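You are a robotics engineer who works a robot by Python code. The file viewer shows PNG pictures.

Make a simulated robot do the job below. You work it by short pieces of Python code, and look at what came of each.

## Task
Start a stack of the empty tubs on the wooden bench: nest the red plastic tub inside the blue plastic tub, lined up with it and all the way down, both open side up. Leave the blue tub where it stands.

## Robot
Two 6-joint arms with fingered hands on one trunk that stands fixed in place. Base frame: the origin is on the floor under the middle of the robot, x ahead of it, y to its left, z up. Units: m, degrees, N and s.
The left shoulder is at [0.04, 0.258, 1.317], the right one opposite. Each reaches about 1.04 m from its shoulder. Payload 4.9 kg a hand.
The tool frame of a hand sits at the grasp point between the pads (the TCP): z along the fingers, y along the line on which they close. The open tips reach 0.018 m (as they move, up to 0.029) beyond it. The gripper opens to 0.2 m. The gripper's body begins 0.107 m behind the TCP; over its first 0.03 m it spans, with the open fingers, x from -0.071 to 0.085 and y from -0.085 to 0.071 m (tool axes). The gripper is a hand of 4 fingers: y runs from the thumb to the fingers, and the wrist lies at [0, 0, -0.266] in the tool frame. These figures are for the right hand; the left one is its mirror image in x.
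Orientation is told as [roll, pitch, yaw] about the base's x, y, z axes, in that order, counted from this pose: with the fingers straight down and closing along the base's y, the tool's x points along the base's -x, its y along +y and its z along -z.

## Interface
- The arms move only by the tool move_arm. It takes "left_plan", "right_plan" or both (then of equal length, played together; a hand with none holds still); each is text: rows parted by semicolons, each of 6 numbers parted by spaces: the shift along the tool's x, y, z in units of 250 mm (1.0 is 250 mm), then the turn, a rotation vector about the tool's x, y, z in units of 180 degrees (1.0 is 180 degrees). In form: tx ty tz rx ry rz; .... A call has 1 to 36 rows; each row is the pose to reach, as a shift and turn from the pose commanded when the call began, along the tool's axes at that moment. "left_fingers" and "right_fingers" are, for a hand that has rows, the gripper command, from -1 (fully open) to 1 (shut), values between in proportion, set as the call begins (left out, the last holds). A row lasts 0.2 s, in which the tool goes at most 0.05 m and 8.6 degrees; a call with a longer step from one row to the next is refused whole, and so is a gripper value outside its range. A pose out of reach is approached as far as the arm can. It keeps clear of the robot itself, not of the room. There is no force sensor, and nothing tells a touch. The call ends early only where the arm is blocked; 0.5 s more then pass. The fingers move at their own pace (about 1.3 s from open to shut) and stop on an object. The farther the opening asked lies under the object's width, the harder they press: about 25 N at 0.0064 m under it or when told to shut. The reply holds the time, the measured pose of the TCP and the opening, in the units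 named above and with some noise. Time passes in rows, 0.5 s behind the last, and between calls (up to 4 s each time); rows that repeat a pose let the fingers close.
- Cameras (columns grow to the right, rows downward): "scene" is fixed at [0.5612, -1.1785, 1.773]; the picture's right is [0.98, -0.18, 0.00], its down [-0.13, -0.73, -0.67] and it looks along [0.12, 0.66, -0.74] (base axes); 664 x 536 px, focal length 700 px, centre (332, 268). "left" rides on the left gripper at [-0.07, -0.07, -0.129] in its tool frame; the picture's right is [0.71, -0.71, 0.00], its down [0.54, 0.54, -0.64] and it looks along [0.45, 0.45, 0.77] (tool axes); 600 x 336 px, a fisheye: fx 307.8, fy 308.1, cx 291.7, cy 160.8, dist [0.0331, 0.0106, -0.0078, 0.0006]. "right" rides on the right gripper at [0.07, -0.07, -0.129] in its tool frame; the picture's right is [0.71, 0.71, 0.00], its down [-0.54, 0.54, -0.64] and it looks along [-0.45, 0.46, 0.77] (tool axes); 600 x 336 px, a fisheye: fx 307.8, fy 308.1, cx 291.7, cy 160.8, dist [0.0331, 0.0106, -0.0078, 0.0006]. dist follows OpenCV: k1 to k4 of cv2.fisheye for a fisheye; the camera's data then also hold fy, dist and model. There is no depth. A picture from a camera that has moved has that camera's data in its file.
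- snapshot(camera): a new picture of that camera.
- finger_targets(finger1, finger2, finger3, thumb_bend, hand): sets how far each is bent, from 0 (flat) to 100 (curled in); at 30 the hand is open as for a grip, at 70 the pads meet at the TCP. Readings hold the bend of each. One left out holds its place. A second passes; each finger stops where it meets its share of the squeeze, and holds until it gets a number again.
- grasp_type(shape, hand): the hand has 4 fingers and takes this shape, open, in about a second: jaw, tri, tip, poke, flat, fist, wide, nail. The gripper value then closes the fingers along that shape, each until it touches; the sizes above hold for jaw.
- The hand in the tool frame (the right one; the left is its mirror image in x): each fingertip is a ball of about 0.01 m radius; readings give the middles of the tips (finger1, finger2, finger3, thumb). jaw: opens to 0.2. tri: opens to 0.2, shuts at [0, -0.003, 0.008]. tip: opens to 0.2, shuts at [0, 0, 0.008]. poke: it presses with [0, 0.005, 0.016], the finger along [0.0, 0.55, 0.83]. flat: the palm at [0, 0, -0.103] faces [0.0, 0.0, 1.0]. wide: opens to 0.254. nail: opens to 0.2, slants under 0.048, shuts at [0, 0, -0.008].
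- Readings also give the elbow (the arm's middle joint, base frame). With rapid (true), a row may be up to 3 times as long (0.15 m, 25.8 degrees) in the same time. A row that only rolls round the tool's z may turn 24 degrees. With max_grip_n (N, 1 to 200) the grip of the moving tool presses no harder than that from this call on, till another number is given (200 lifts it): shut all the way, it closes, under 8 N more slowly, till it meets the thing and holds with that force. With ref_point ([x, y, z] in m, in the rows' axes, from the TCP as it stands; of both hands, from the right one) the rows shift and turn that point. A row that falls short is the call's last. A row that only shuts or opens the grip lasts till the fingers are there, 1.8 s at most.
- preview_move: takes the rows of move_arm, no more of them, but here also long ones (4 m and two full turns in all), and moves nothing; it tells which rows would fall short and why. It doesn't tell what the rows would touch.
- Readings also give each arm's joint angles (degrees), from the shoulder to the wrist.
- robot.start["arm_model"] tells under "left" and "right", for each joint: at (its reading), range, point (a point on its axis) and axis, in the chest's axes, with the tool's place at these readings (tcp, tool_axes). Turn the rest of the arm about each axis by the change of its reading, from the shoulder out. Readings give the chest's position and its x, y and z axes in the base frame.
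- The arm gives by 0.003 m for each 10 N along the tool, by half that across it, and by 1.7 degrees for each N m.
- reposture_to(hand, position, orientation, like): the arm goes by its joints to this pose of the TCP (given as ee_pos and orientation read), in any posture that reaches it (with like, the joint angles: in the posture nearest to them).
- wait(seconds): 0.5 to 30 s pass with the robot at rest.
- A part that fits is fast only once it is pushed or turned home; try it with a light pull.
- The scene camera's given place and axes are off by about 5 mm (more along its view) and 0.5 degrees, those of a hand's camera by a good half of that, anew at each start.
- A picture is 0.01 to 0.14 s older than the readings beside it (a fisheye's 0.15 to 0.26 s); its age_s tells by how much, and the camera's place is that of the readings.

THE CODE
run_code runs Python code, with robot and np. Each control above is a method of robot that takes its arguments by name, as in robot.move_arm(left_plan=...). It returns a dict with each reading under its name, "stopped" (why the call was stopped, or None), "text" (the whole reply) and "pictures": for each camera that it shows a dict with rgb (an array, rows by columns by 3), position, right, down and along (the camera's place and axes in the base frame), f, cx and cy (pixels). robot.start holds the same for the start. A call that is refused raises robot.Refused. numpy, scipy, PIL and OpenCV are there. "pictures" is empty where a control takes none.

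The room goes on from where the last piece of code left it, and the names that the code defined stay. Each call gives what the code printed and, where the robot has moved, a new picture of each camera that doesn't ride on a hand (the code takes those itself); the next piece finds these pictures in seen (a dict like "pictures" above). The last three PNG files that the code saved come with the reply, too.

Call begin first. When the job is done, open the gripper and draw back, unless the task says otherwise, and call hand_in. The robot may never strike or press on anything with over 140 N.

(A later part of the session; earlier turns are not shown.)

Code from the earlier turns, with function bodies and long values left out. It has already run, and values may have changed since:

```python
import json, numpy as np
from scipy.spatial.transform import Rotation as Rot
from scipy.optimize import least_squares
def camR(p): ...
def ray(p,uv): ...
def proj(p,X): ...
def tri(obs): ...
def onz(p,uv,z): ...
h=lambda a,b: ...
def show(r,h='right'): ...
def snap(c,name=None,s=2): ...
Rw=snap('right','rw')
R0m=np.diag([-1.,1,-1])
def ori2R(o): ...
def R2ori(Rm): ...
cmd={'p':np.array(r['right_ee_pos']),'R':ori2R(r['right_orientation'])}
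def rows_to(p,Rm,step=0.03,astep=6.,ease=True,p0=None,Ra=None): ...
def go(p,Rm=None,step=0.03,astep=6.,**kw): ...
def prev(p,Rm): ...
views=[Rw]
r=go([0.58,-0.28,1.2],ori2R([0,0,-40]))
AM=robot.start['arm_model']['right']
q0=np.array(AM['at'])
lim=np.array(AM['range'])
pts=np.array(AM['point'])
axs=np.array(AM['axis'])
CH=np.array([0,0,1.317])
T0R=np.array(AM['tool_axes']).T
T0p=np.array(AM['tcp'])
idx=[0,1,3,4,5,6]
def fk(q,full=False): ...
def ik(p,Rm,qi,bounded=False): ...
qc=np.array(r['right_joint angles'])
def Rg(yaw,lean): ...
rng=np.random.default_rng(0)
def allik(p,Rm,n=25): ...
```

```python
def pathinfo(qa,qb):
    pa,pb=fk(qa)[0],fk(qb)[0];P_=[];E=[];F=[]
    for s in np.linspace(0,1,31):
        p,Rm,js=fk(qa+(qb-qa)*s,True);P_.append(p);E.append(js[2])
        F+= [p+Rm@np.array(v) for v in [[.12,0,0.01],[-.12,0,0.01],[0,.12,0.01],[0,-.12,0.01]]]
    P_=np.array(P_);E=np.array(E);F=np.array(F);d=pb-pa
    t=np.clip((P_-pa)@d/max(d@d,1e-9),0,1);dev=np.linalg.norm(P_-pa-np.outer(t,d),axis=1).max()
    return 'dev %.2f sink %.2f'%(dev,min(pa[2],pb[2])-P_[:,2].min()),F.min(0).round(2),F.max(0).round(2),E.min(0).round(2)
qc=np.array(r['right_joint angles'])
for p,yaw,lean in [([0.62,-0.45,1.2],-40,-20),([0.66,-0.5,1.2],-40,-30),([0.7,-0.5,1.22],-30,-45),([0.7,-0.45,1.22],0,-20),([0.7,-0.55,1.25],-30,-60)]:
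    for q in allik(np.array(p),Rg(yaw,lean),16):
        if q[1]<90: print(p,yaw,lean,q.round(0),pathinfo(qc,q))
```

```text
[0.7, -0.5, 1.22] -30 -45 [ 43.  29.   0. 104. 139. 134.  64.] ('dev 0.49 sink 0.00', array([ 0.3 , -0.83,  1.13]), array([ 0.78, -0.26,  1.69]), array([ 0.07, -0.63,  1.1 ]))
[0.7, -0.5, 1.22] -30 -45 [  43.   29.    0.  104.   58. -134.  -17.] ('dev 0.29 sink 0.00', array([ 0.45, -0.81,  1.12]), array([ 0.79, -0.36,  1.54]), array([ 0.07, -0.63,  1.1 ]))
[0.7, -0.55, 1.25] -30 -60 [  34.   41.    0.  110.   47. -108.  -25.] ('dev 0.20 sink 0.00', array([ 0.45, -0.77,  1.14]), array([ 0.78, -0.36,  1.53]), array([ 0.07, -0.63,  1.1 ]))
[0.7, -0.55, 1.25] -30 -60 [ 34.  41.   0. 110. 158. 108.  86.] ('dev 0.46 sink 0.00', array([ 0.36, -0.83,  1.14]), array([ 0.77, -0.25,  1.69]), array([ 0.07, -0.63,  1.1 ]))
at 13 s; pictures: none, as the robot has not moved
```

```python
best=[]
for p,yaw,lean in [([0.72,-0.55,1.28],-30,-70),([0.74,-0.6,1.3],-30,-75),([0.76,-0.58,1.28],-30,-65),([0.72,-0.6,1.3],-35,-85)]:
    q,e=ik(np.array(p),Rg(yaw,lean),[34,41,0,110,47,-108,-25],True)
    print(p,yaw,lean,q.round(0),round(e,4),pathinfo(qc,q))
p=np.array([0.74,-0.6,1.3]);Rm=Rg(-30,-75);q,e=ik(p,Rm,[34,41,0,110,47,-108,-25],True)
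try:
    r=robot.reposture_to(hand='right',position=p.tolist(),orientation=R2ori(Rm).tolist(),like=q.tolist());show(r);print(r['text'][-500:])
    cmd['p'],cmd['R']=p,Rm
except robot.Refused as ex: print('refused',ex)
v=snap('right','v3')
```

```text
[0.72, -0.55, 1.28] -30 -70 [ 33.  39.   0. 110.  34. -96. -30.] 0.0 ('dev 0.16 sink 0.00', array([ 0.45, -0.75,  1.16]), array([ 0.79, -0.36,  1.53]), array([ 0.07, -0.63,  1.09]))
[0.74, -0.6, 1.3] -30 -75 [ 34.  44.   0. 104.  32. -84. -34.] 0.0 ('dev 0.15 sink 0.00', array([ 0.45, -0.78,  1.17]), array([ 0.81, -0.36,  1.55]), array([ 0.07, -0.63,  1.11]))
[0.76, -0.58, 1.28] -30 -65 [ 42.  35.   0.  98.  36. -96. -37.] 0.0 ('dev 0.21 sink 0.00', array([ 0.45, -0.82,  1.17]), array([ 0.83, -0.36,  1.56]), array([ 0.07, -0.63,  1.11]))
[0.72, -0.6, 1.3] -35 -85 [ 26.  44.   0. 109.  15. -77. -26.] 0.0 ('dev 0.10 sink 0.00', array([ 0.45, -0.74,  1.16]), array([ 0.8 , -0.36,  1.51]), array([ 0.07, -0.63,  1.09]))
t 17.7 stop None pos [0.741, -0.5991, 1.2998] ori [0.6, -75.1, -30.5] w 0.253 bend [11.0, 11.0, 11.0, 0.0]
  tips [[0.1384, -0.0001, -0.0088], [-0.0005, 0.1384, -0.0089], [-0.1373, -0.0001, -0.0086], [0.0003, -0.1369, -0.0121]] q [-21.3, 135.9, 0.0, 104.2, 39.5, -47.9, 43.3] elbow [0.1683, -0.5177, 1.5554]
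e_pos: [0.741, -0.5991, 1.2998]
right_orientation: [0.6, -75.1, -30.5]
right_gripper_width: 0.253
right_shape: wide
right_bend: [11.0, 11.0, 11.0, 0.0]
right_fingertips: [[0.1384, -0.0001, -0.0088], [-0.0005, 0.1384, -0.0089], [-0.1373, -0.0001, -0.0086], [0.0003, -0.1369, -0.0121]]
right_joint angles: [-21.3, 135.9, 0.0, 104.2, 39.5, -47.9, 43.3]
right_elbow: [0.1683, -0.5177, 1.5554]
chest position: [0.0002, -0.0002, 1.317]
chest axes: [[1.0, 0.0, 0.0], [0.0, 1.0, -0.0001], [0.0, 0.0001, 1.0]]
at 18 s; pictures: scene, v3.png
```

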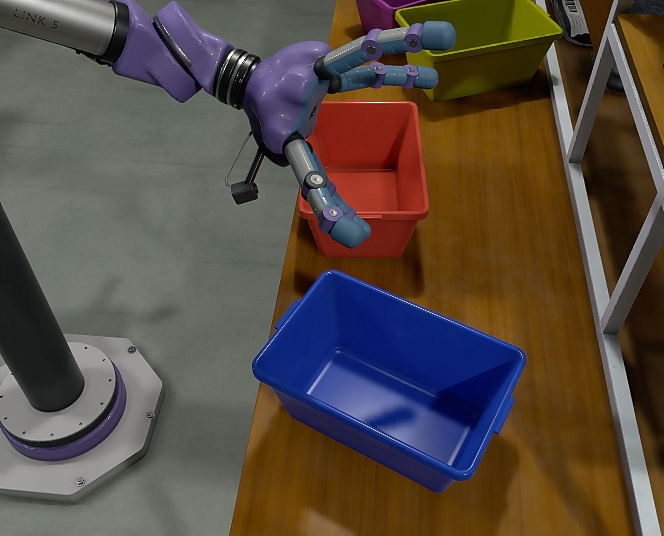

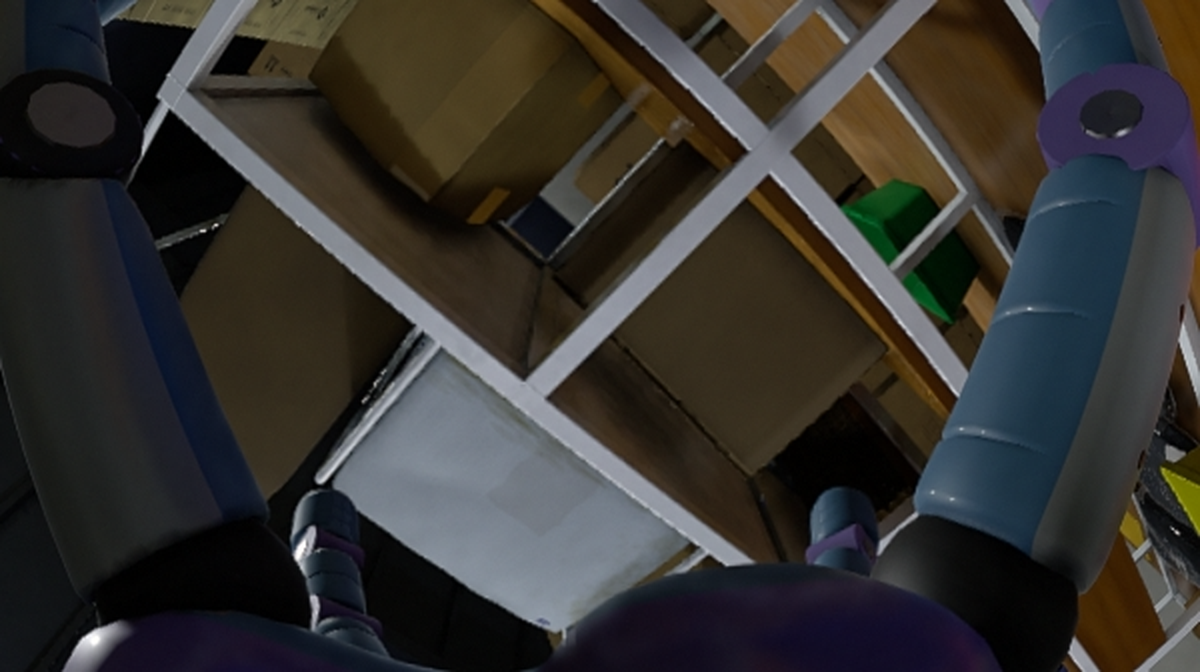

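```python
qc=np.array(r['right_joint angles'])
print(q.round(1),pathinfo(qc,q))
print(prev([0.786,-0.24,1.15],Rg(79.6,-20))) if rows_to([0.786,-0.24,1.15],Rg(79.6,-20))[1]<=36 else None
try:
    r=robot.reposture_to(hand='right',position=p.tolist(),orientation=R2ori(Rm).tolist(),like=[float(x) for x in q.round(1)]);show(r);print(r['text'][:200])
except robot.Refused as ex: print('refused',ex)
```

```text
[ 33.6  44.    0.  104.2  31.6 -83.5 -33.7] ('dev 0.15 sink 0.01', array([ 0.6 , -0.83,  1.17]), array([ 0.81, -0.5 ,  1.45]), array([ 0.07, -0.63,  1.11]))
right hand would fall short: row 13, 14, 15, 16, 17, 18, 19, 20, 21, 22, 23, 24, 25, 26, 27 (row 13: joint 2, 4 at its end (1 is at the shoulder); short by 0.005 m and 2.0 degrees; another posture of the arm reaches the last pose)
right fingertips at the last pose, as now bent (base frame): [[0.762, -0.371, 1.111], [0.65, -0.218, 1.158], [0.809, -0.115, 1.206], [0.92, -0.269, 1.161]]
t 18.1 stop None pos [0.7409, -0.5993, 1.2998] ori [0.6, -75.1, -30.5] w 0.253 bend [11.0, 11.0, 11.0, 0.0]
  tips [[0.1384, -0.0001, -0.0088], [-0.0005, 0.1384, -0.0089], [-0.1373, -0.0001, -0.0086], [0.0003, -0.1369, -0.0121]] q [-21.3, 135.9, 0.0, 104.2, 39.6, -47.9, 43.3] elbow [0.1678, -0.5199, 1.553]
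clock: 18.1
left_ee_pos: [0.4443, 0.4059, 1.2003]
left_orientation: [0.0, 0.1, 0.1]
left_gripper_width: 0.1998
left_shape: jaw
left_bend: [30.0, 30.0, 30.0, 30.0]
left_fingertips: [[-0.1099, 0.0003, 0
at 18 s; pictures: scene
```

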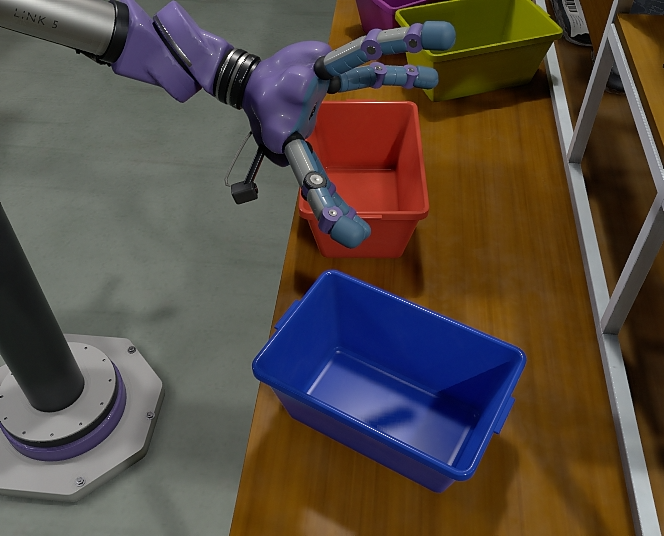

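```python
qc=np.array(r['right_joint angles'])
cands=[]
for p in [[0.8,-0.4,1.3],[0.8,-0.3,1.3],[0.82,-0.45,1.25],[0.8,-0.25,1.25],[0.85,-0.45,1.35]]:
  for yaw,lean in [(-30,-75),(-10,-75),(-10,-55),(-30,-55)]:
    q,e=ik(np.array(p),Rg(yaw,lean),[34,25,0,100,40,-90,-25],True)
    if e<1e-4: print(p,yaw,lean,q.round(0),pathinfo(qc,q))
```

```text
[0.8, -0.4, 1.3] -30 -75 [ 43.   2.   0. 101.  -2. -88. -46.] ('dev 0.16 sink 0.08', array([ 0.6 , -0.84,  1.11]), array([ 0.87, -0.3 ,  1.44]), array([ 0.07, -0.63,  1.05]))
[0.8, -0.4, 1.3] -10 -75 [ 39.  19.   0. 106.  30. -84. -54.] ('dev 0.13 sink 0.07', array([ 0.61, -0.82,  1.11]), array([ 0.84, -0.28,  1.43]), array([ 0.07, -0.63,  1.06]))
[0.8, -0.4, 1.3] -10 -55 [  54.   16.    0.   95.   46. -115.  -45.] ('dev 0.21 sink 0.08', array([ 0.55, -0.87,  1.11]), array([ 0.88, -0.28,  1.46]), array([ 0.07, -0.63,  1.11]))
[0.8, -0.4, 1.3] -30 -55 [  56.    5.    0.   91.   20. -117.  -35.] ('dev 0.24 sink 0.08', array([ 0.54, -0.89,  1.1 ]), array([ 0.87, -0.3 ,  1.47]), array([ 0.07, -0.63,  1.1 ]))
[0.8, -0.3, 1.3] -30 -75 [ 43. -15.   0. 100. -20. -84. -49.] ('dev 0.16 sink 0.11', array([ 0.61, -0.84,  1.07]), array([ 0.87, -0.2 ,  1.43]), array([ 0.07, -0.63,  1.02]))
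[0.8, -0.3, 1.3] -10 -75 [ 40.  -1.   0. 107.  15. -86. -59.] ('dev 0.14 sink 0.11', array([ 0.61, -0.81,  1.07]), array([ 0.84, -0.18,  1.42]), array([ 0.07, -0.63,  1.03]))
[0.8, -0.3, 1.3] -10 -55 [  54.    1.    0.   97.   32. -118.  -45.] ('dev 0.20 sink 0.11', array([ 0.56, -0.86,  1.08]), array([ 0.88, -0.18,  1.45]), array([ 0.07, -0.63,  1.08]))
[0.8, -0.3, 1.3] -30 -55 [  56.  -10.    0.   90.    5. -116.  -35.] ('dev 0.23 sink 0.12', array([ 0.55, -0.88,  1.07]), array([ 0.88, -0.2 ,  1.46]), array([ 0.07, -0.63,  1.07]))
[0.82, -0.45, 1.25] -30 -75 [ 39.  10.   0.  97.   1. -80. -44.] ('dev 0.17 sink 0.04', array([ 0.6 , -0.85,  1.09]), array([ 0.89, -0.35,  1.44]), array([ 0.07, -0.63,  1.05]))
[0.82, -0.45, 1.25] -10 -75 [ 35.  26.   0. 100.  32. -72. -57.] ('dev 0.14 sink 0.04', array([ 0.62, -0.83,  1.09]), array([ 0.86, -0.33,  1.43]), array([ 0.07, -0.63,  1.06]))
[0.82, -0.45, 1.25] -10 -55 [  50.   22.    0.   90.   46. -103.  -52.] ('dev 0.22 sink 0.05', array([ 0.56, -0.88,  1.1 ]), array([ 0.9 , -0.33,  1.46]), array([ 0.07, -0.63,  1.11]))
[0.82, -0.45, 1.25] -30 -55 [  52.   11.    0.   87.   21. -108.  -37.] ('dev 0.24 sink 0.05', array([ 0.54, -0.9 ,  1.09]), array([ 0.89, -0.35,  1.47]), array([ 0.07, -0.63,  1.1 ]))
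[0.8, -0.25, 1.25] -30 -75 [ 37. -23.   0.  98. -33. -75. -49.] ('dev 0.17 sink 0.12', array([ 0.61, -0.84,  1.01]), array([ 0.88, -0.15,  1.42]), array([ 0.07, -0.63,  1.  ]))
[0.8, -0.25, 1.25] -10 -75 [ 34. -11.   0. 107.   3. -78. -65.] ('dev 0.16 sink 0.11', array([ 0.62, -0.81,  1.02]), array([ 0.84, -0.13,  1.41]), array([ 0.07, -0.63,  1.  ]))
[0.8, -0.25, 1.25] -10 -55 [  48.   -8.    0.   98.   20. -111.  -49.] ('dev 0.20 sink 0.11', array([ 0.57, -0.85,  1.03]), array([ 0.88, -0.13,  1.43]), array([ 0.07, -0.63,  1.05]))
[0.8, -0.25, 1.25] -30 -55 [  50.  -17.    0.   91.   -6. -109.  -37.] ('dev 0.22 sink 0.12', array([ 0.56, -0.88,  1.02]), array([ 0.88, -0.15,  1.44]), array([ 0.07, -0.63,  1.04]))
[0.85, -0.45, 1.35] -30 -75 [ 54.   9.   0.  88.   3. -85. -47.] ('dev 0.21 sink 0.03', array([ 0.58, -0.89,  1.15]), array([ 0.92, -0.35,  1.48]), array([ 0.07, -0.63,  1.1 ]))
[0.85, -0.45, 1.35] -10 -75 [ 51.  22.   0.  91.  34. -80. -60.] ('dev 0.19 sink 0.03', array([ 0.6 , -0.87,  1.16]), array([ 0.89, -0.33,  1.46]), array([ 0.07, -0.63,  1.11]))
[0.85, -0.45, 1.35] -10 -55 [  66.   18.    0.   77.   44. -108.  -54.] ('dev 0.28 sink 0.04', array([ 0.53, -0.93,  1.15]), array([ 0.93, -0.33,  1.51]), array([ 0.07, -0.63,  1.16]))
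[0.85, -0.45, 1.35] -30 -55 [  68.    9.    0.   74.   20. -110.  -39.] ('dev 0.30 sink 0.05', array([ 0.52, -0.94,  1.14]), array([ 0.92, -0.35,  1.52]), array([ 0.07, -0.63,  1.14]))
at 18 s; pictures: none, as the robot has not moved
```

```python
p=np.array([0.82,-0.45,1.33]);Rm=Rg(-10,-78);q,e=ik(p,Rm,[45,22,0,95,34,-80,-58],True)
print(q.round(0),e,pathinfo(qc,q))
try:
    r=robot.reposture_to(hand='right',position=p.tolist(),orientation=R2ori(Rm).tolist(),like=[float(x) for x in q.round(1)]);show(r)
    cmd['p'],cmd['R']=p,Rm
except robot.Refused as ex: print('refused',ex)
```

```text
[ 43.  26.   0. 100.  34. -77. -57.] 5.129084337854241e-13 ('dev 0.15 sink 0.04', array([ 0.61, -0.83,  1.15]), array([ 0.85, -0.33,  1.45]), array([ 0.07, -0.63,  1.09]))
refused it found no way there; nothing moved
at 18 s; pictures: scene
```

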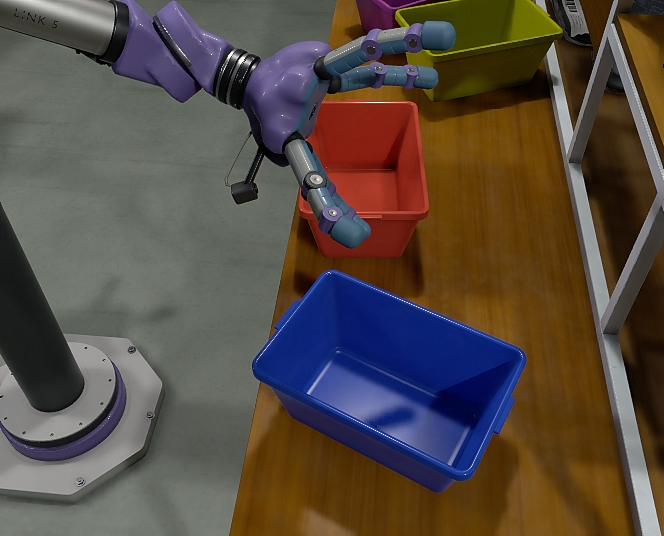

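```python
qc=np.array(r['right_joint angles'])
qd=np.array([33.6,44,0,104.2,31.6,-83.5,-33.7])
cmd['p'],cmd['R']=np.array(r['right_ee_pos']),ori2R(r['right_orientation'])
def plan_poses(poses):
    out=[]
    for p_,R_ in poses:
        d=cmd['R'].T@(p_-cmd['p']);rv=Rot.from_matrix(cmd['R'].T@R_).as_rotvec()
        out.append(' '.join('%.5f'%x for x in np.r_[d/0.25,rv/np.pi]))
    return '; '.join(out)
s1=(qc[1]-102)/(qc[1]-qd[1])
poses=[fk(qc+(qd-qc)*s) for s in np.linspace(0,s1,13)[1:]]
print([x[0].round(2).tolist() for x in poses])
pl=plan_poses(poses);t=robot.preview_move(right_plan=pl)['text'];print(t)
if 'every row' in t:
    r=robot.move_arm(right_plan=pl);show(r);cmd['p'],cmd['R']=poses[-1]
    q=qc+(qd-qc)*0.68;p,Rm=fk(q);print(q.round(0),p)
    try:
        r=robot.reposture_to(hand='right',position=p.tolist(),orientation=R2ori(Rm).tolist(),like=[float(x) for x in q.round(1)]);show(r)
        cmd['p'],cmd['R']=p,Rm
    except robot.Refused as ex: print('refused',ex)
```

```text
[[0.73, -0.61, 1.31], [0.73, -0.63, 1.31], [0.72, -0.64, 1.32], [0.71, -0.65, 1.32], [0.71, -0.66, 1.33], [0.7, -0.68, 1.33], [0.7, -0.69, 1.33], [0.69, -0.69, 1.33], [0.69, -0.7, 1.33], [0.68, -0.71, 1.33], [0.68, -0.72, 1.33], [0.67, -0.72, 1.33]]
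every row is in reach
right fingertips at the last pose, as now bent (base frame): [[0.648, -0.701, 1.196], [0.751, -0.609, 1.333], [0.682, -0.732, 1.468], [0.578, -0.822, 1.331]]
t 21.0 stop None pos [0.6725, -0.7223, 1.3314] ori [2.5, -80.5, -40.9] w 0.253 bend [11.0, 11.0, 11.0, 0.0]
  tips [[0.1384, -0.0001, -0.0088], [-0.0005, 0.1384, -0.0089], [-0.1373, -0.0001, -0.0086], [0.0003, -0.1369, -0.0121]] q [-0.6, 101.7, 0.0, 104.1, 37.1, -61.0, 13.8] elbow [0.0751, -0.6222, 1.3908]
[ 16.  73.   0. 104.  34. -72.  -9.] [ 0.6763 -0.7162  1.296 ]
t 22.0 stop None pos [0.676, -0.7166, 1.2961] ori [6.1, -78.1, -45.3] w 0.253 bend [11.0, 11.0, 11.0, 0.0]
  tips [[0.1384, -0.0001, -0.0088], [-0.0005, 0.1384, -0.0089], [-0.1373, -0.0001, -0.0086], [0.0003, -0.1369, -0.0121]] q [-7.4, 106.8, 0.0, 104.2, 37.1, -60.6, 22.7] elbow [0.0863, -0.6131, 1.4217]
at 22 s; pictures: scene
```

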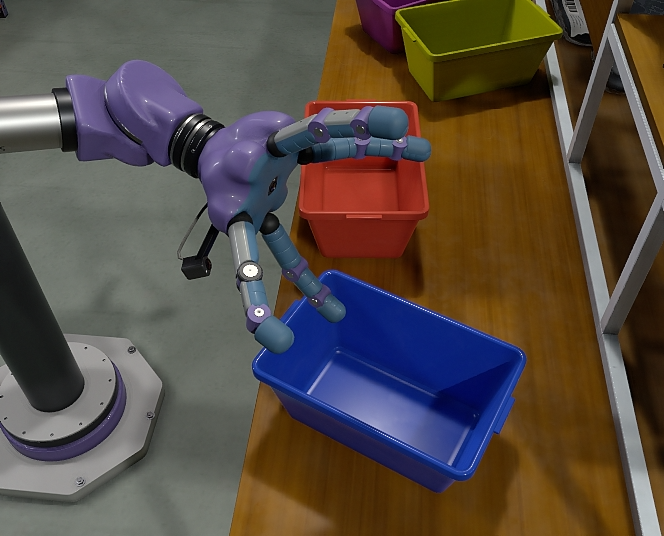

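```python
qc=np.array(r['right_joint angles'])
cmd['p'],cmd['R']=np.array(r['right_ee_pos']),ori2R(r['right_orientation'])
qe=np.array([43,15,0,100,34,-77,-57.])
qm=np.array([15,75,0,104,35,-70,-10.])
poses=[fk(qc+(qm-qc)*s) for s in np.linspace(0,1,13)[1:]]+[fk(qm+(qe-qm)*s) for s in np.linspace(0,1,13)[1:]]
out=robot.preview_move(right_plan=plan_poses(poses));print(out)
# variants: pass the singular surface with different joint-1 motion / elbow bend
for dq1 in [-20,0,20,40,60]:
  for q4 in [104,80]:
    qm=np.array([qc[0]+dq1,75,0,q4,35,-70,-10.])
    poses=[fk(qc+(qm-qc)*s) for s in np.linspace(0,1,13)[1:]]+[fk(qm+(qe-qm)*s) for s in np.linspace(0,1,13)[1:]]
    print(dq1,q4,robot.preview_move(right_plan=plan_poses(poses))['text'].split('\n')[0])
```

```text
{'stopped': None, 'text': 'every row is in reach\nright fingertips at the last pose, as now bent (base frame): [[0.797, -0.331, 1.184], [0.833, -0.213, 1.335], [0.856, -0.369, 1.451], [0.817, -0.485, 1.3]]', 'every row is in reach': '', 'right fingertips at the last pose, as now bent (base frame)': [[0.797, -0.331, 1.184], [0.833, -0.213, 1.335], [0.856, -0.369, 1.451], [0.817, -0.485, 1.3]], 'pictures': {}}
-20 104 every row is in reach
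-20 80 every row is in reach
0 104 every row is in reach
0 80 every row is in reach
20 104 every row is in reach
20 80 every row is in reach
40 104 every row is in reach
40 80 every row is in reach
60 104 every row is in reach
60 80 every row is in reach
at 22 s; pictures: scene
```

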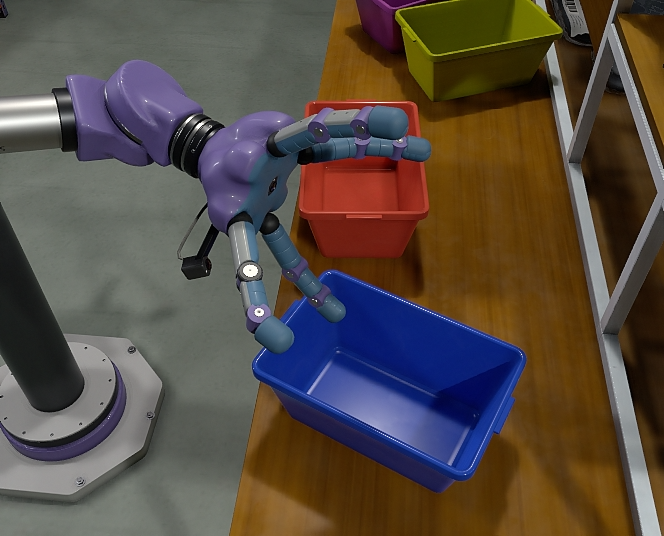

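```python
qm=np.array([15,70,0,104,35,-70,-10.]);qe=np.array([43,30,0,100,34,-77,-45.])
poses=[fk(qc+(qm-qc)*s) for s in np.linspace(0,1,15)[1:]]+[fk(qm+(qe-qm)*s) for s in np.linspace(0,1,15)[1:]]
print(np.array([x[0] for x in poses]).min(0),np.array([x[0] for x in poses]).max(0))
pl=plan_poses(poses);t=robot.preview_move(right_plan=pl)['text'];print(t)
if 'every row' in t:
    r=robot.move_arm(right_plan=pl);show(r);print(poses[-1][0],[l for l in r['text'].split('\n') if 'row' in l])
    cmd['p'],cmd['R']=np.array(r['right_ee_pos']),ori2R(r['right_orientation'])
```

```text
[ 0.6662 -0.7305  1.2569] [ 0.8067 -0.4881  1.3466]
every row is in reach
right fingertips at the last pose, as now bent (base frame): [[0.778, -0.459, 1.214], [0.834, -0.354, 1.368], [0.819, -0.512, 1.482], [0.759, -0.616, 1.329]]
t 28.0 stop None pos [0.8046, -0.491, 1.3443] ori [39.1, -75.9, -52.4] w 0.253 bend [11.0, 11.0, 11.0, 0.0]
  tips [[0.1384, -0.0001, -0.0088], [-0.0005, 0.1384, -0.0089], [-0.1373, -0.0001, -0.0086], [0.0003, -0.1369, -0.0121]] q [-24.8, 148.0, 0.0, 100.1, 15.0, -32.6, 72.8] elbow [0.2043, -0.4556, 1.5918]
[ 0.8067 -0.4881  1.3466] []
at 28 s; pictures: scene
```

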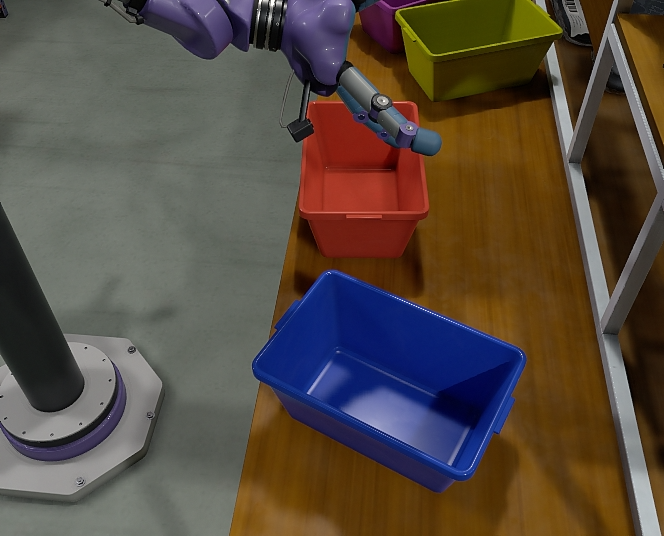

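```python
def jac(q):
    p0,R0_=fk(q);J=[]
    for i in idx:
        d=q.copy();d[i]+=0.01;p1,R1=fk(d)
        J.append(np.r_[p1-p0,0.3*Rot.from_matrix(R1@R0_.T).as_rotvec()]/np.radians(0.01))
    return np.array(J).T
for q2 in [96,93,90,87,84]:
    U,s,Vt=np.linalg.svd(jac(np.array([10,q2,0,104,37,-60,14.])));print(q2,s,Vt[-1])
qc=np.array(r['right_joint angles'])
qA=np.array([22,104,0,108,37,-60,0.]);qB=np.array([-8,78,0,108,37,-60,18.]);qE=np.array([20,55,0,104,35,-75,-20.])
for a,b in [(qc,qA),(qA,qB),(qB,qE)]: print(fk(b)[0],fk(b)[1][:,2],pathinfo(a,b))
```

```text
96 [0.9043 0.7221 0.4964 0.1496 0.1209 0.0144] [ 0.4382 -0.6102  0.0313  0.0033 -0.1965 -0.6294]
93 [0.8973 0.7339 0.494  0.1489 0.121  0.0072] [ 0.4393 -0.6098  0.0159  0.0129 -0.222  -0.6209]
90 [0.8914 0.7452 0.4909 0.1482 0.121  0.    ] [ 0.4404 -0.6088  0.0001  0.0216 -0.2464 -0.6118]
87 [0.8872 0.7554 0.4873 0.1475 0.121  0.0072] [ 0.4415 -0.607  -0.016   0.0294 -0.2701 -0.6021]
84 [0.885  0.764  0.4832 0.1469 0.121  0.0145] [-0.4427  0.6046  0.0322 -0.0364  0.2931  0.5918]
[ 0.6219 -0.678   1.5829] [ 0.816  -0.5528  0.1689] ('dev 0.03 sink 0.00', array([ 0.56, -0.78,  1.23]), array([ 0.84, -0.38,  1.7 ]), array([ 0.04, -0.62,  1.41]))
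[ 0.6509 -0.648   1.0712] [ 0.7595 -0.4315 -0.4868] ('dev 0.05 sink 0.00', array([ 0.56, -0.79,  0.97]), array([ 0.76, -0.57,  1.7 ]), array([ 0.04, -0.63,  1.24]))
[ 0.7162 -0.6381  1.2052] [ 0.8079 -0.4784 -0.3442] ('dev 0.01 sink 0.00', array([ 0.58, -0.75,  0.97]), array([ 0.79, -0.54,  1.31]), array([ 0.06, -0.62,  1.13]))
at 28 s; pictures: none, as the robot has not moved
```

```python
def jpath(qs,step=0.03,astep=5.):
    poses=[]
    for a,b in zip(qs[:-1],qs[1:]):
        pp=[fk(a+(b-a)*s) for s in np.linspace(0,1,21)]
        L=sum(np.linalg.norm(x[0]-y[0]) for x,y in zip(pp[:-1],pp[1:]))
        A=sum(np.degrees(Rot.from_matrix(x[1].T@y[1]).magnitude()) for x,y in zip(pp[:-1],pp[1:]))
        n=int(np.ceil(max(L/step,A/astep,np.abs(b-a).max()/5)))
        poses+=[fk(a+(b-a)*s) for s in np.linspace(0,1,n+1)[1:]]
    return poses
def runposes(poses):
    pl=plan_poses(poses);t=robot.preview_move(right_plan=pl)['text'];print(len(poses),t.split('\n')[0])
    if 'every row' not in t: return None
    r=robot.move_arm(right_plan=pl);show(r);print(poses[-1][0],[l for l in r['text'].split('\n') if 'row' in l])
    cmd['p'],cmd['R']=np.array(r['right_ee_pos']),ori2R(r['right_orientation']);return r
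qA=np.array([42,102,0,108,37,-60,-10.]);qA2=np.array([34,90,0,108,37,-60,-2.]);qA3=np.array([20,89,0,108,37,-60,6.]);qB=np.array([14,72,0,108,37,-60,10.])
qs=[qc,qA,qA2,qA3,qB]
for a,b in zip(qs[:-1],qs[1:]): print(fk(b)[0],pathinfo(a,b))
r=runposes(jpath(qs[:2]))
r=runposes(jpath(qs[1:],step=0.02))
```

```text
[ 0.5057 -0.6787  1.755 ] ('dev 0.06 sink 0.00', array([ 0.44, -0.78,  1.23]), array([ 0.84, -0.38,  1.87]), array([ 0.  , -0.62,  1.4 ]))
[ 0.6112 -0.6724  1.6131] ('dev 0.01 sink 0.00', array([ 0.44, -0.78,  1.5 ]), array([ 0.67, -0.57,  1.87]), array([ 0.01, -0.63,  1.34]))
[ 0.6684 -0.671   1.4594] ('dev 0.01 sink 0.00', array([ 0.56, -0.78,  1.34]), array([ 0.73, -0.57,  1.73]), array([ 0.07, -0.63,  1.32]))
[ 0.7082 -0.6293  1.2792] ('dev 0.01 sink 0.00', array([ 0.62, -0.78,  1.18]), array([ 0.77, -0.54,  1.58]), array([ 0.07, -0.63,  1.21]))
19 every row is in reach
t 32.4 stop None pos [0.5069, -0.6661, 1.7593] ori [178.1, -65.2, 143.9] w 0.253 bend [11.0, 11.0, 11.0, 0.0]
  tips [[0.1384, -0.0001, -0.0088], [-0.0005, 0.1384, -0.0089], [-0.1373, -0.0001, -0.0086], [0.0003, -0.1369, -0.0121]] q [37.0, 110.6, 0.0, 108.7, 37.7, -60.4, -0.9] elbow [-0.0146, -0.6031, 1.4409]
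[ 0.5057 -0.6787  1.755 ] []
28 every row is in reach
t 34.6 stop None pos [0.5952, -0.6739, 1.6387] ori [146.7, -71.5, -177.1] w 0.253 bend [11.0, 11.0, 11.0, 0.0]
  tips [[0.1384, -0.0001, -0.0088], [-0.0005, 0.1384, -0.0089], [-0.1373, -0.0001, -0.0086], [0.0003, -0.1369, -0.0121]] q [37.7, 88.4, 0.0, 107.9, 36.9, -61.1, -7.1] elbow [0.072, -0.6324, 1.3273]
[ 0.7082 -0.6293  1.2792] ["right hand out of reach, approached as far as the arm can: row 8 (row 8: the arm can't take that pose from this posture; short by 0.01 m and 1.0 degrees)"]
at 35 s; pictures: scene
```

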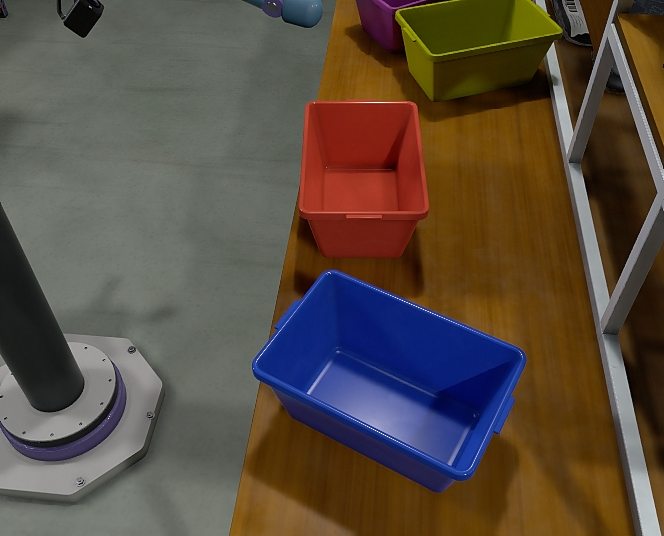

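```python
qc=np.array(r['right_joint angles'])
qB=np.array([26,68,0,110,37,-60,0.])
print(fk(qc)[0],fk(qB)[0],pathinfo(qc,qB))
r=runposes(jpath([qc,qB],step=0.02))
```

```text
[ 0.5959 -0.6751  1.6392] [ 0.71   -0.5949  1.4037] ('dev 0.01 sink 0.00', array([ 0.55, -0.78,  1.3 ]), array([ 0.76, -0.5 ,  1.76]), array([ 0.07, -0.63,  1.21]))
14 every row is in reach
t 37.9 stop None pos [0.7112, -0.596, 1.4032] ori [87.4, -62.4, -107.2] w 0.253 bend [11.0, 11.0, 11.0, 0.0]
  tips [[0.1384, -0.0001, -0.0088], [-0.0005, 0.1384, -0.0089], [-0.1373, -0.0001, -0.0086], [0.0003, -0.1369, -0.0121]] q [26.3, 67.5, 0.0, 109.7, 36.7, -59.9, -0.8] elbow [0.1347, -0.6039, 1.2046]
[ 0.71   -0.5949  1.4037] []
at 38 s; pictures: scene
```

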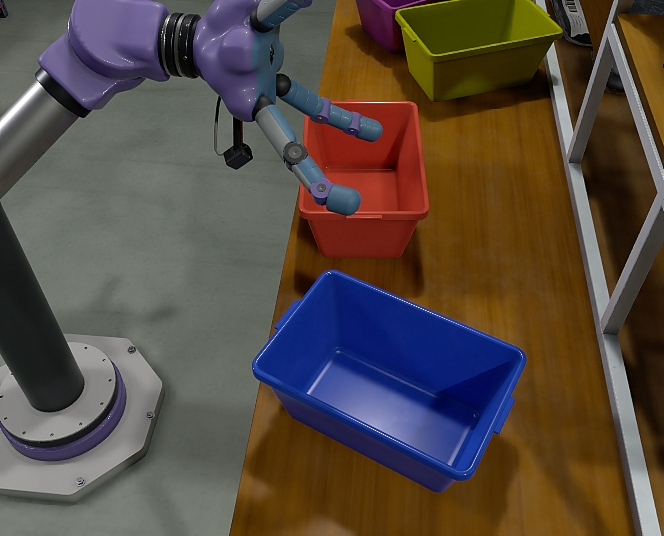

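```python
def Rg(yaw,lean): return ori2R([0,0,yaw])@Rot.from_euler('y',lean,degrees=True).as_matrix()
for lean in [-15,-20]:
  q=np.array([72,33,0,50,54,-130,-29.])
  for s in np.linspace(0,1,7):
    c=np.array([0.731,-0.673,1.18])*(1-s)+s*np.array([0.786,-0.24,1.18])
    q,e=ik(c,Rg(-40.4+120*s,lean),q);print(lean,round(s,2),q.round(0),round(e,4))
qc=np.array(r['right_joint angles'])
qH,e=ik(np.array([0.731,-0.673,1.2]),Rg(-40.4,-20),[72,33,0,50,54,-130,-29.])
qM=np.array([45,45,0,95,50,-110,-15.]);print(fk(qM)[0])
print(pathinfo(qc,qM),pathinfo(qM,qH))
```

```text
-15 0.0 [  77.   32.    0.   40.   51. -130.  -31.] 0.0
-15 0.17 [  70.   30.    0.   52.   67. -141.  -36.] 0.0
-15 0.33 [  68.   26.    0.   58.   78. -149.  -44.] 0.0
-15 0.5 [  67.   22.    0.   60.   86. -155.  -52.] 0.0
-15 0.67 [  69.   16.    0.   58.   92. -161.  -62.] 0.0
-15 0.83 [  72.   10.    0.   52.   93. -163.  -75.] 0.0
-15 1.0 [  78.    4.    0.   41.   86. -158.  -97.] 0.0
-20 0.0 [  70.   33.    0.   51.   54. -130.  -29.] 0.0
-20 0.17 [  65.   31.    0.   61.   68. -138.  -36.] 0.0
-20 0.33 [  63.   28.    0.   65.   78. -144.  -45.] 0.0
-20 0.5 [  64.   24.    0.   66.   86. -149.  -55.] 0.0
-20 0.67 [  66.   18.    0.   63.   92. -155.  -65.] 0.0
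-20 0.83 [  70.   12.    0.   56.   95. -159.  -78.] 0.0
-20 1.0 [  77.    6.    0.   43.   91. -156.  -97.] 0.0
[ 0.7072 -0.6549  1.2903]
('dev 0.03 sink 0.00', array([ 0.63, -0.75,  1.19]), array([ 0.8 , -0.5 ,  1.51]), array([ 0.13, -0.6 ,  1.15])) ('dev 0.03 sink 0.00', array([ 0.63, -0.78,  1.15]), array([ 0.82, -0.58,  1.38]), array([ 0.25, -0.52,  1.15]))
at 38 s; pictures: none, as the robot has not moved
```

```python
LEAN=-22
qH,e=ik(np.array([0.731,-0.673,1.2]),Rg(-40.4,LEAN),[72,33,0,50,54,-130,-29.])
poses=jpath([qc,qM,qH],step=0.03,astep=6)
r=runposes(poses)
robot.wait(seconds=0.5);views.append(snap('right','v4'))
```

```text
20 every row is in reach
t 42.3 stop None pos [0.7309, -0.6715, 1.2006] ori [0.0, -21.5, -40.5] w 0.253 bend [11.0, 11.0, 11.0, 0.0]
  tips [[0.1384, -0.0001, -0.0088], [-0.0005, 0.1384, -0.0089], [-0.1373, -0.0001, -0.0086], [0.0003, -0.1369, -0.0121]] q [70.4, 33.1, 0.0, 52.6, 55.0, -131.8, -28.0] elbow [0.3465, -0.4604, 1.2403]
[ 0.731 -0.673  1.2  ] []
at 43 s; pictures: scene, v4.png
```

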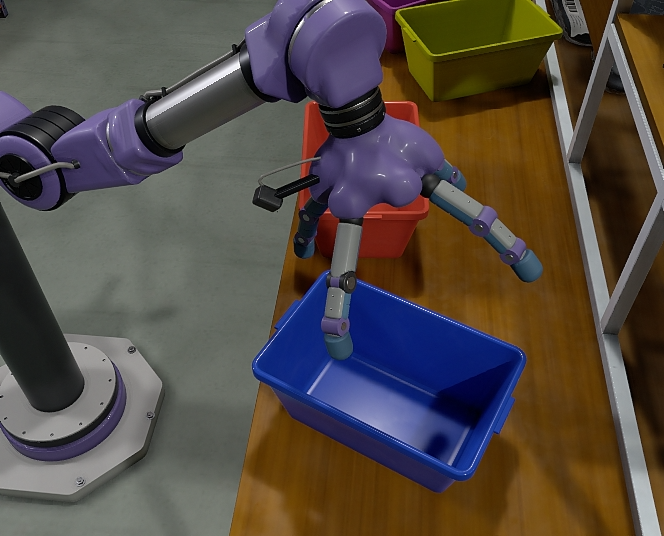

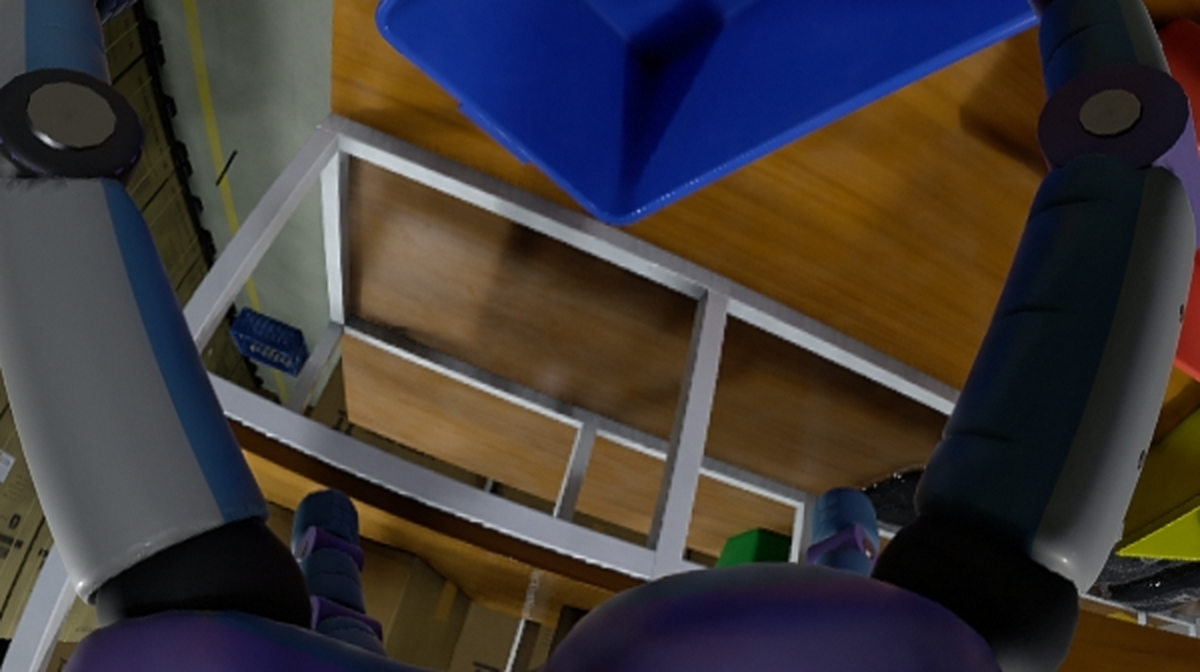

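```python
def carry(c0,y0,c1,y1,n,lean=None):
    lean=LEAN if lean is None else lean
    t=np.arange(1,n+1)/n;s=0.3*t+0.7*(3*t**2-2*t**3)
    return [(np.array(c0)*(1-k)+np.array(c1)*k,Rg(y0+(y1-y0)*k,lean)) for k in s]
cB=np.array([0.731,-0.673,1.2]);cR=np.array([0.786,-0.24,1.19])
prevs=0
for k,s in enumerate([0.4,0.65,0.85,1.0]):
    r=runposes(carry(cB+(cR-cB)*prevs,-40.4+120*prevs,cB+(cR-cB)*s,-40.4+120*s,10))
    if r is None: break
    prevs=s
    robot.wait(seconds=0.5);views.append(snap('right','v%d'%(5+k)))
```

```text
10 every row is in reach
t 45.2 stop None pos [0.7523, -0.5, 1.1957] ori [-0.2, -22.3, 7.8] w 0.253 bend [11.0, 11.0, 11.0, 0.0]
  tips [[0.1384, -0.0001, -0.0088], [-0.0005, 0.1384, -0.0089], [-0.1373, -0.0001, -0.0086], [0.0003, -0.1369, -0.0121]] q [62.7, 27.7, 0.0, 68.6, 83.1, -145.2, -48.7] elbow [0.3499, -0.4318, 1.1941]
[ 0.753  -0.4998  1.196 ] []
10 every row is in reach
t 48.0 stop None pos [0.768, -0.3921, 1.1951] ori [0.1, -22.3, 37.8] w 0.253 bend [11.0, 11.0, 11.0, 0.0]
  tips [[0.1384, -0.0001, -0.0088], [-0.0005, 0.1384, -0.0089], [-0.1373, -0.0001, -0.0086], [0.0003, -0.1369, -0.0121]] q [66.0, 19.9, 0.0, 64.2, 93.8, -153.4, -64.2] elbow [0.3756, -0.3869, 1.2029]
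[ 0.7668 -0.3916  1.1935] []
10 every row is in reach
t 51.0 stop None pos [0.7768, -0.3048, 1.1899] ori [0.2, -21.6, 61.1] w 0.253 bend [11.0, 11.0, 11.0, 0.0]
  tips [[0.1384, -0.0001, -0.0088], [-0.0005, 0.1384, -0.0089], [-0.1373, -0.0001, -0.0086], [0.0003, -0.1369, -0.0121]] q [70.8, 12.2, 0.0, 55.4, 98.0, -159.5, -77.5] elbow [0.3937, -0.3402, 1.2303]
[ 0.7778 -0.3049  1.1915] []
10 every row is in reach
t 53.7 stop None pos [0.7868, -0.2388, 1.1916] ori [-0.2, -22.0, 79.8] w 0.253 bend [11.0, 11.0, 11.0, 0.0]
  tips [[0.1384, -0.0001, -0.0088], [-0.0005, 0.1384, -0.0089], [-0.1373, -0.0001, -0.0086], [0.0003, -0.1369, -0.0121]] q [77.0, 6.6, 0.0, 43.2, 93.5, -156.3, -96.4] elbow [0.4102, -0.3006, 1.2663]
[ 0.786 -0.24   1.19 ] []
at 54 s; pictures: scene, v6.png, v7.png, v8.png
```

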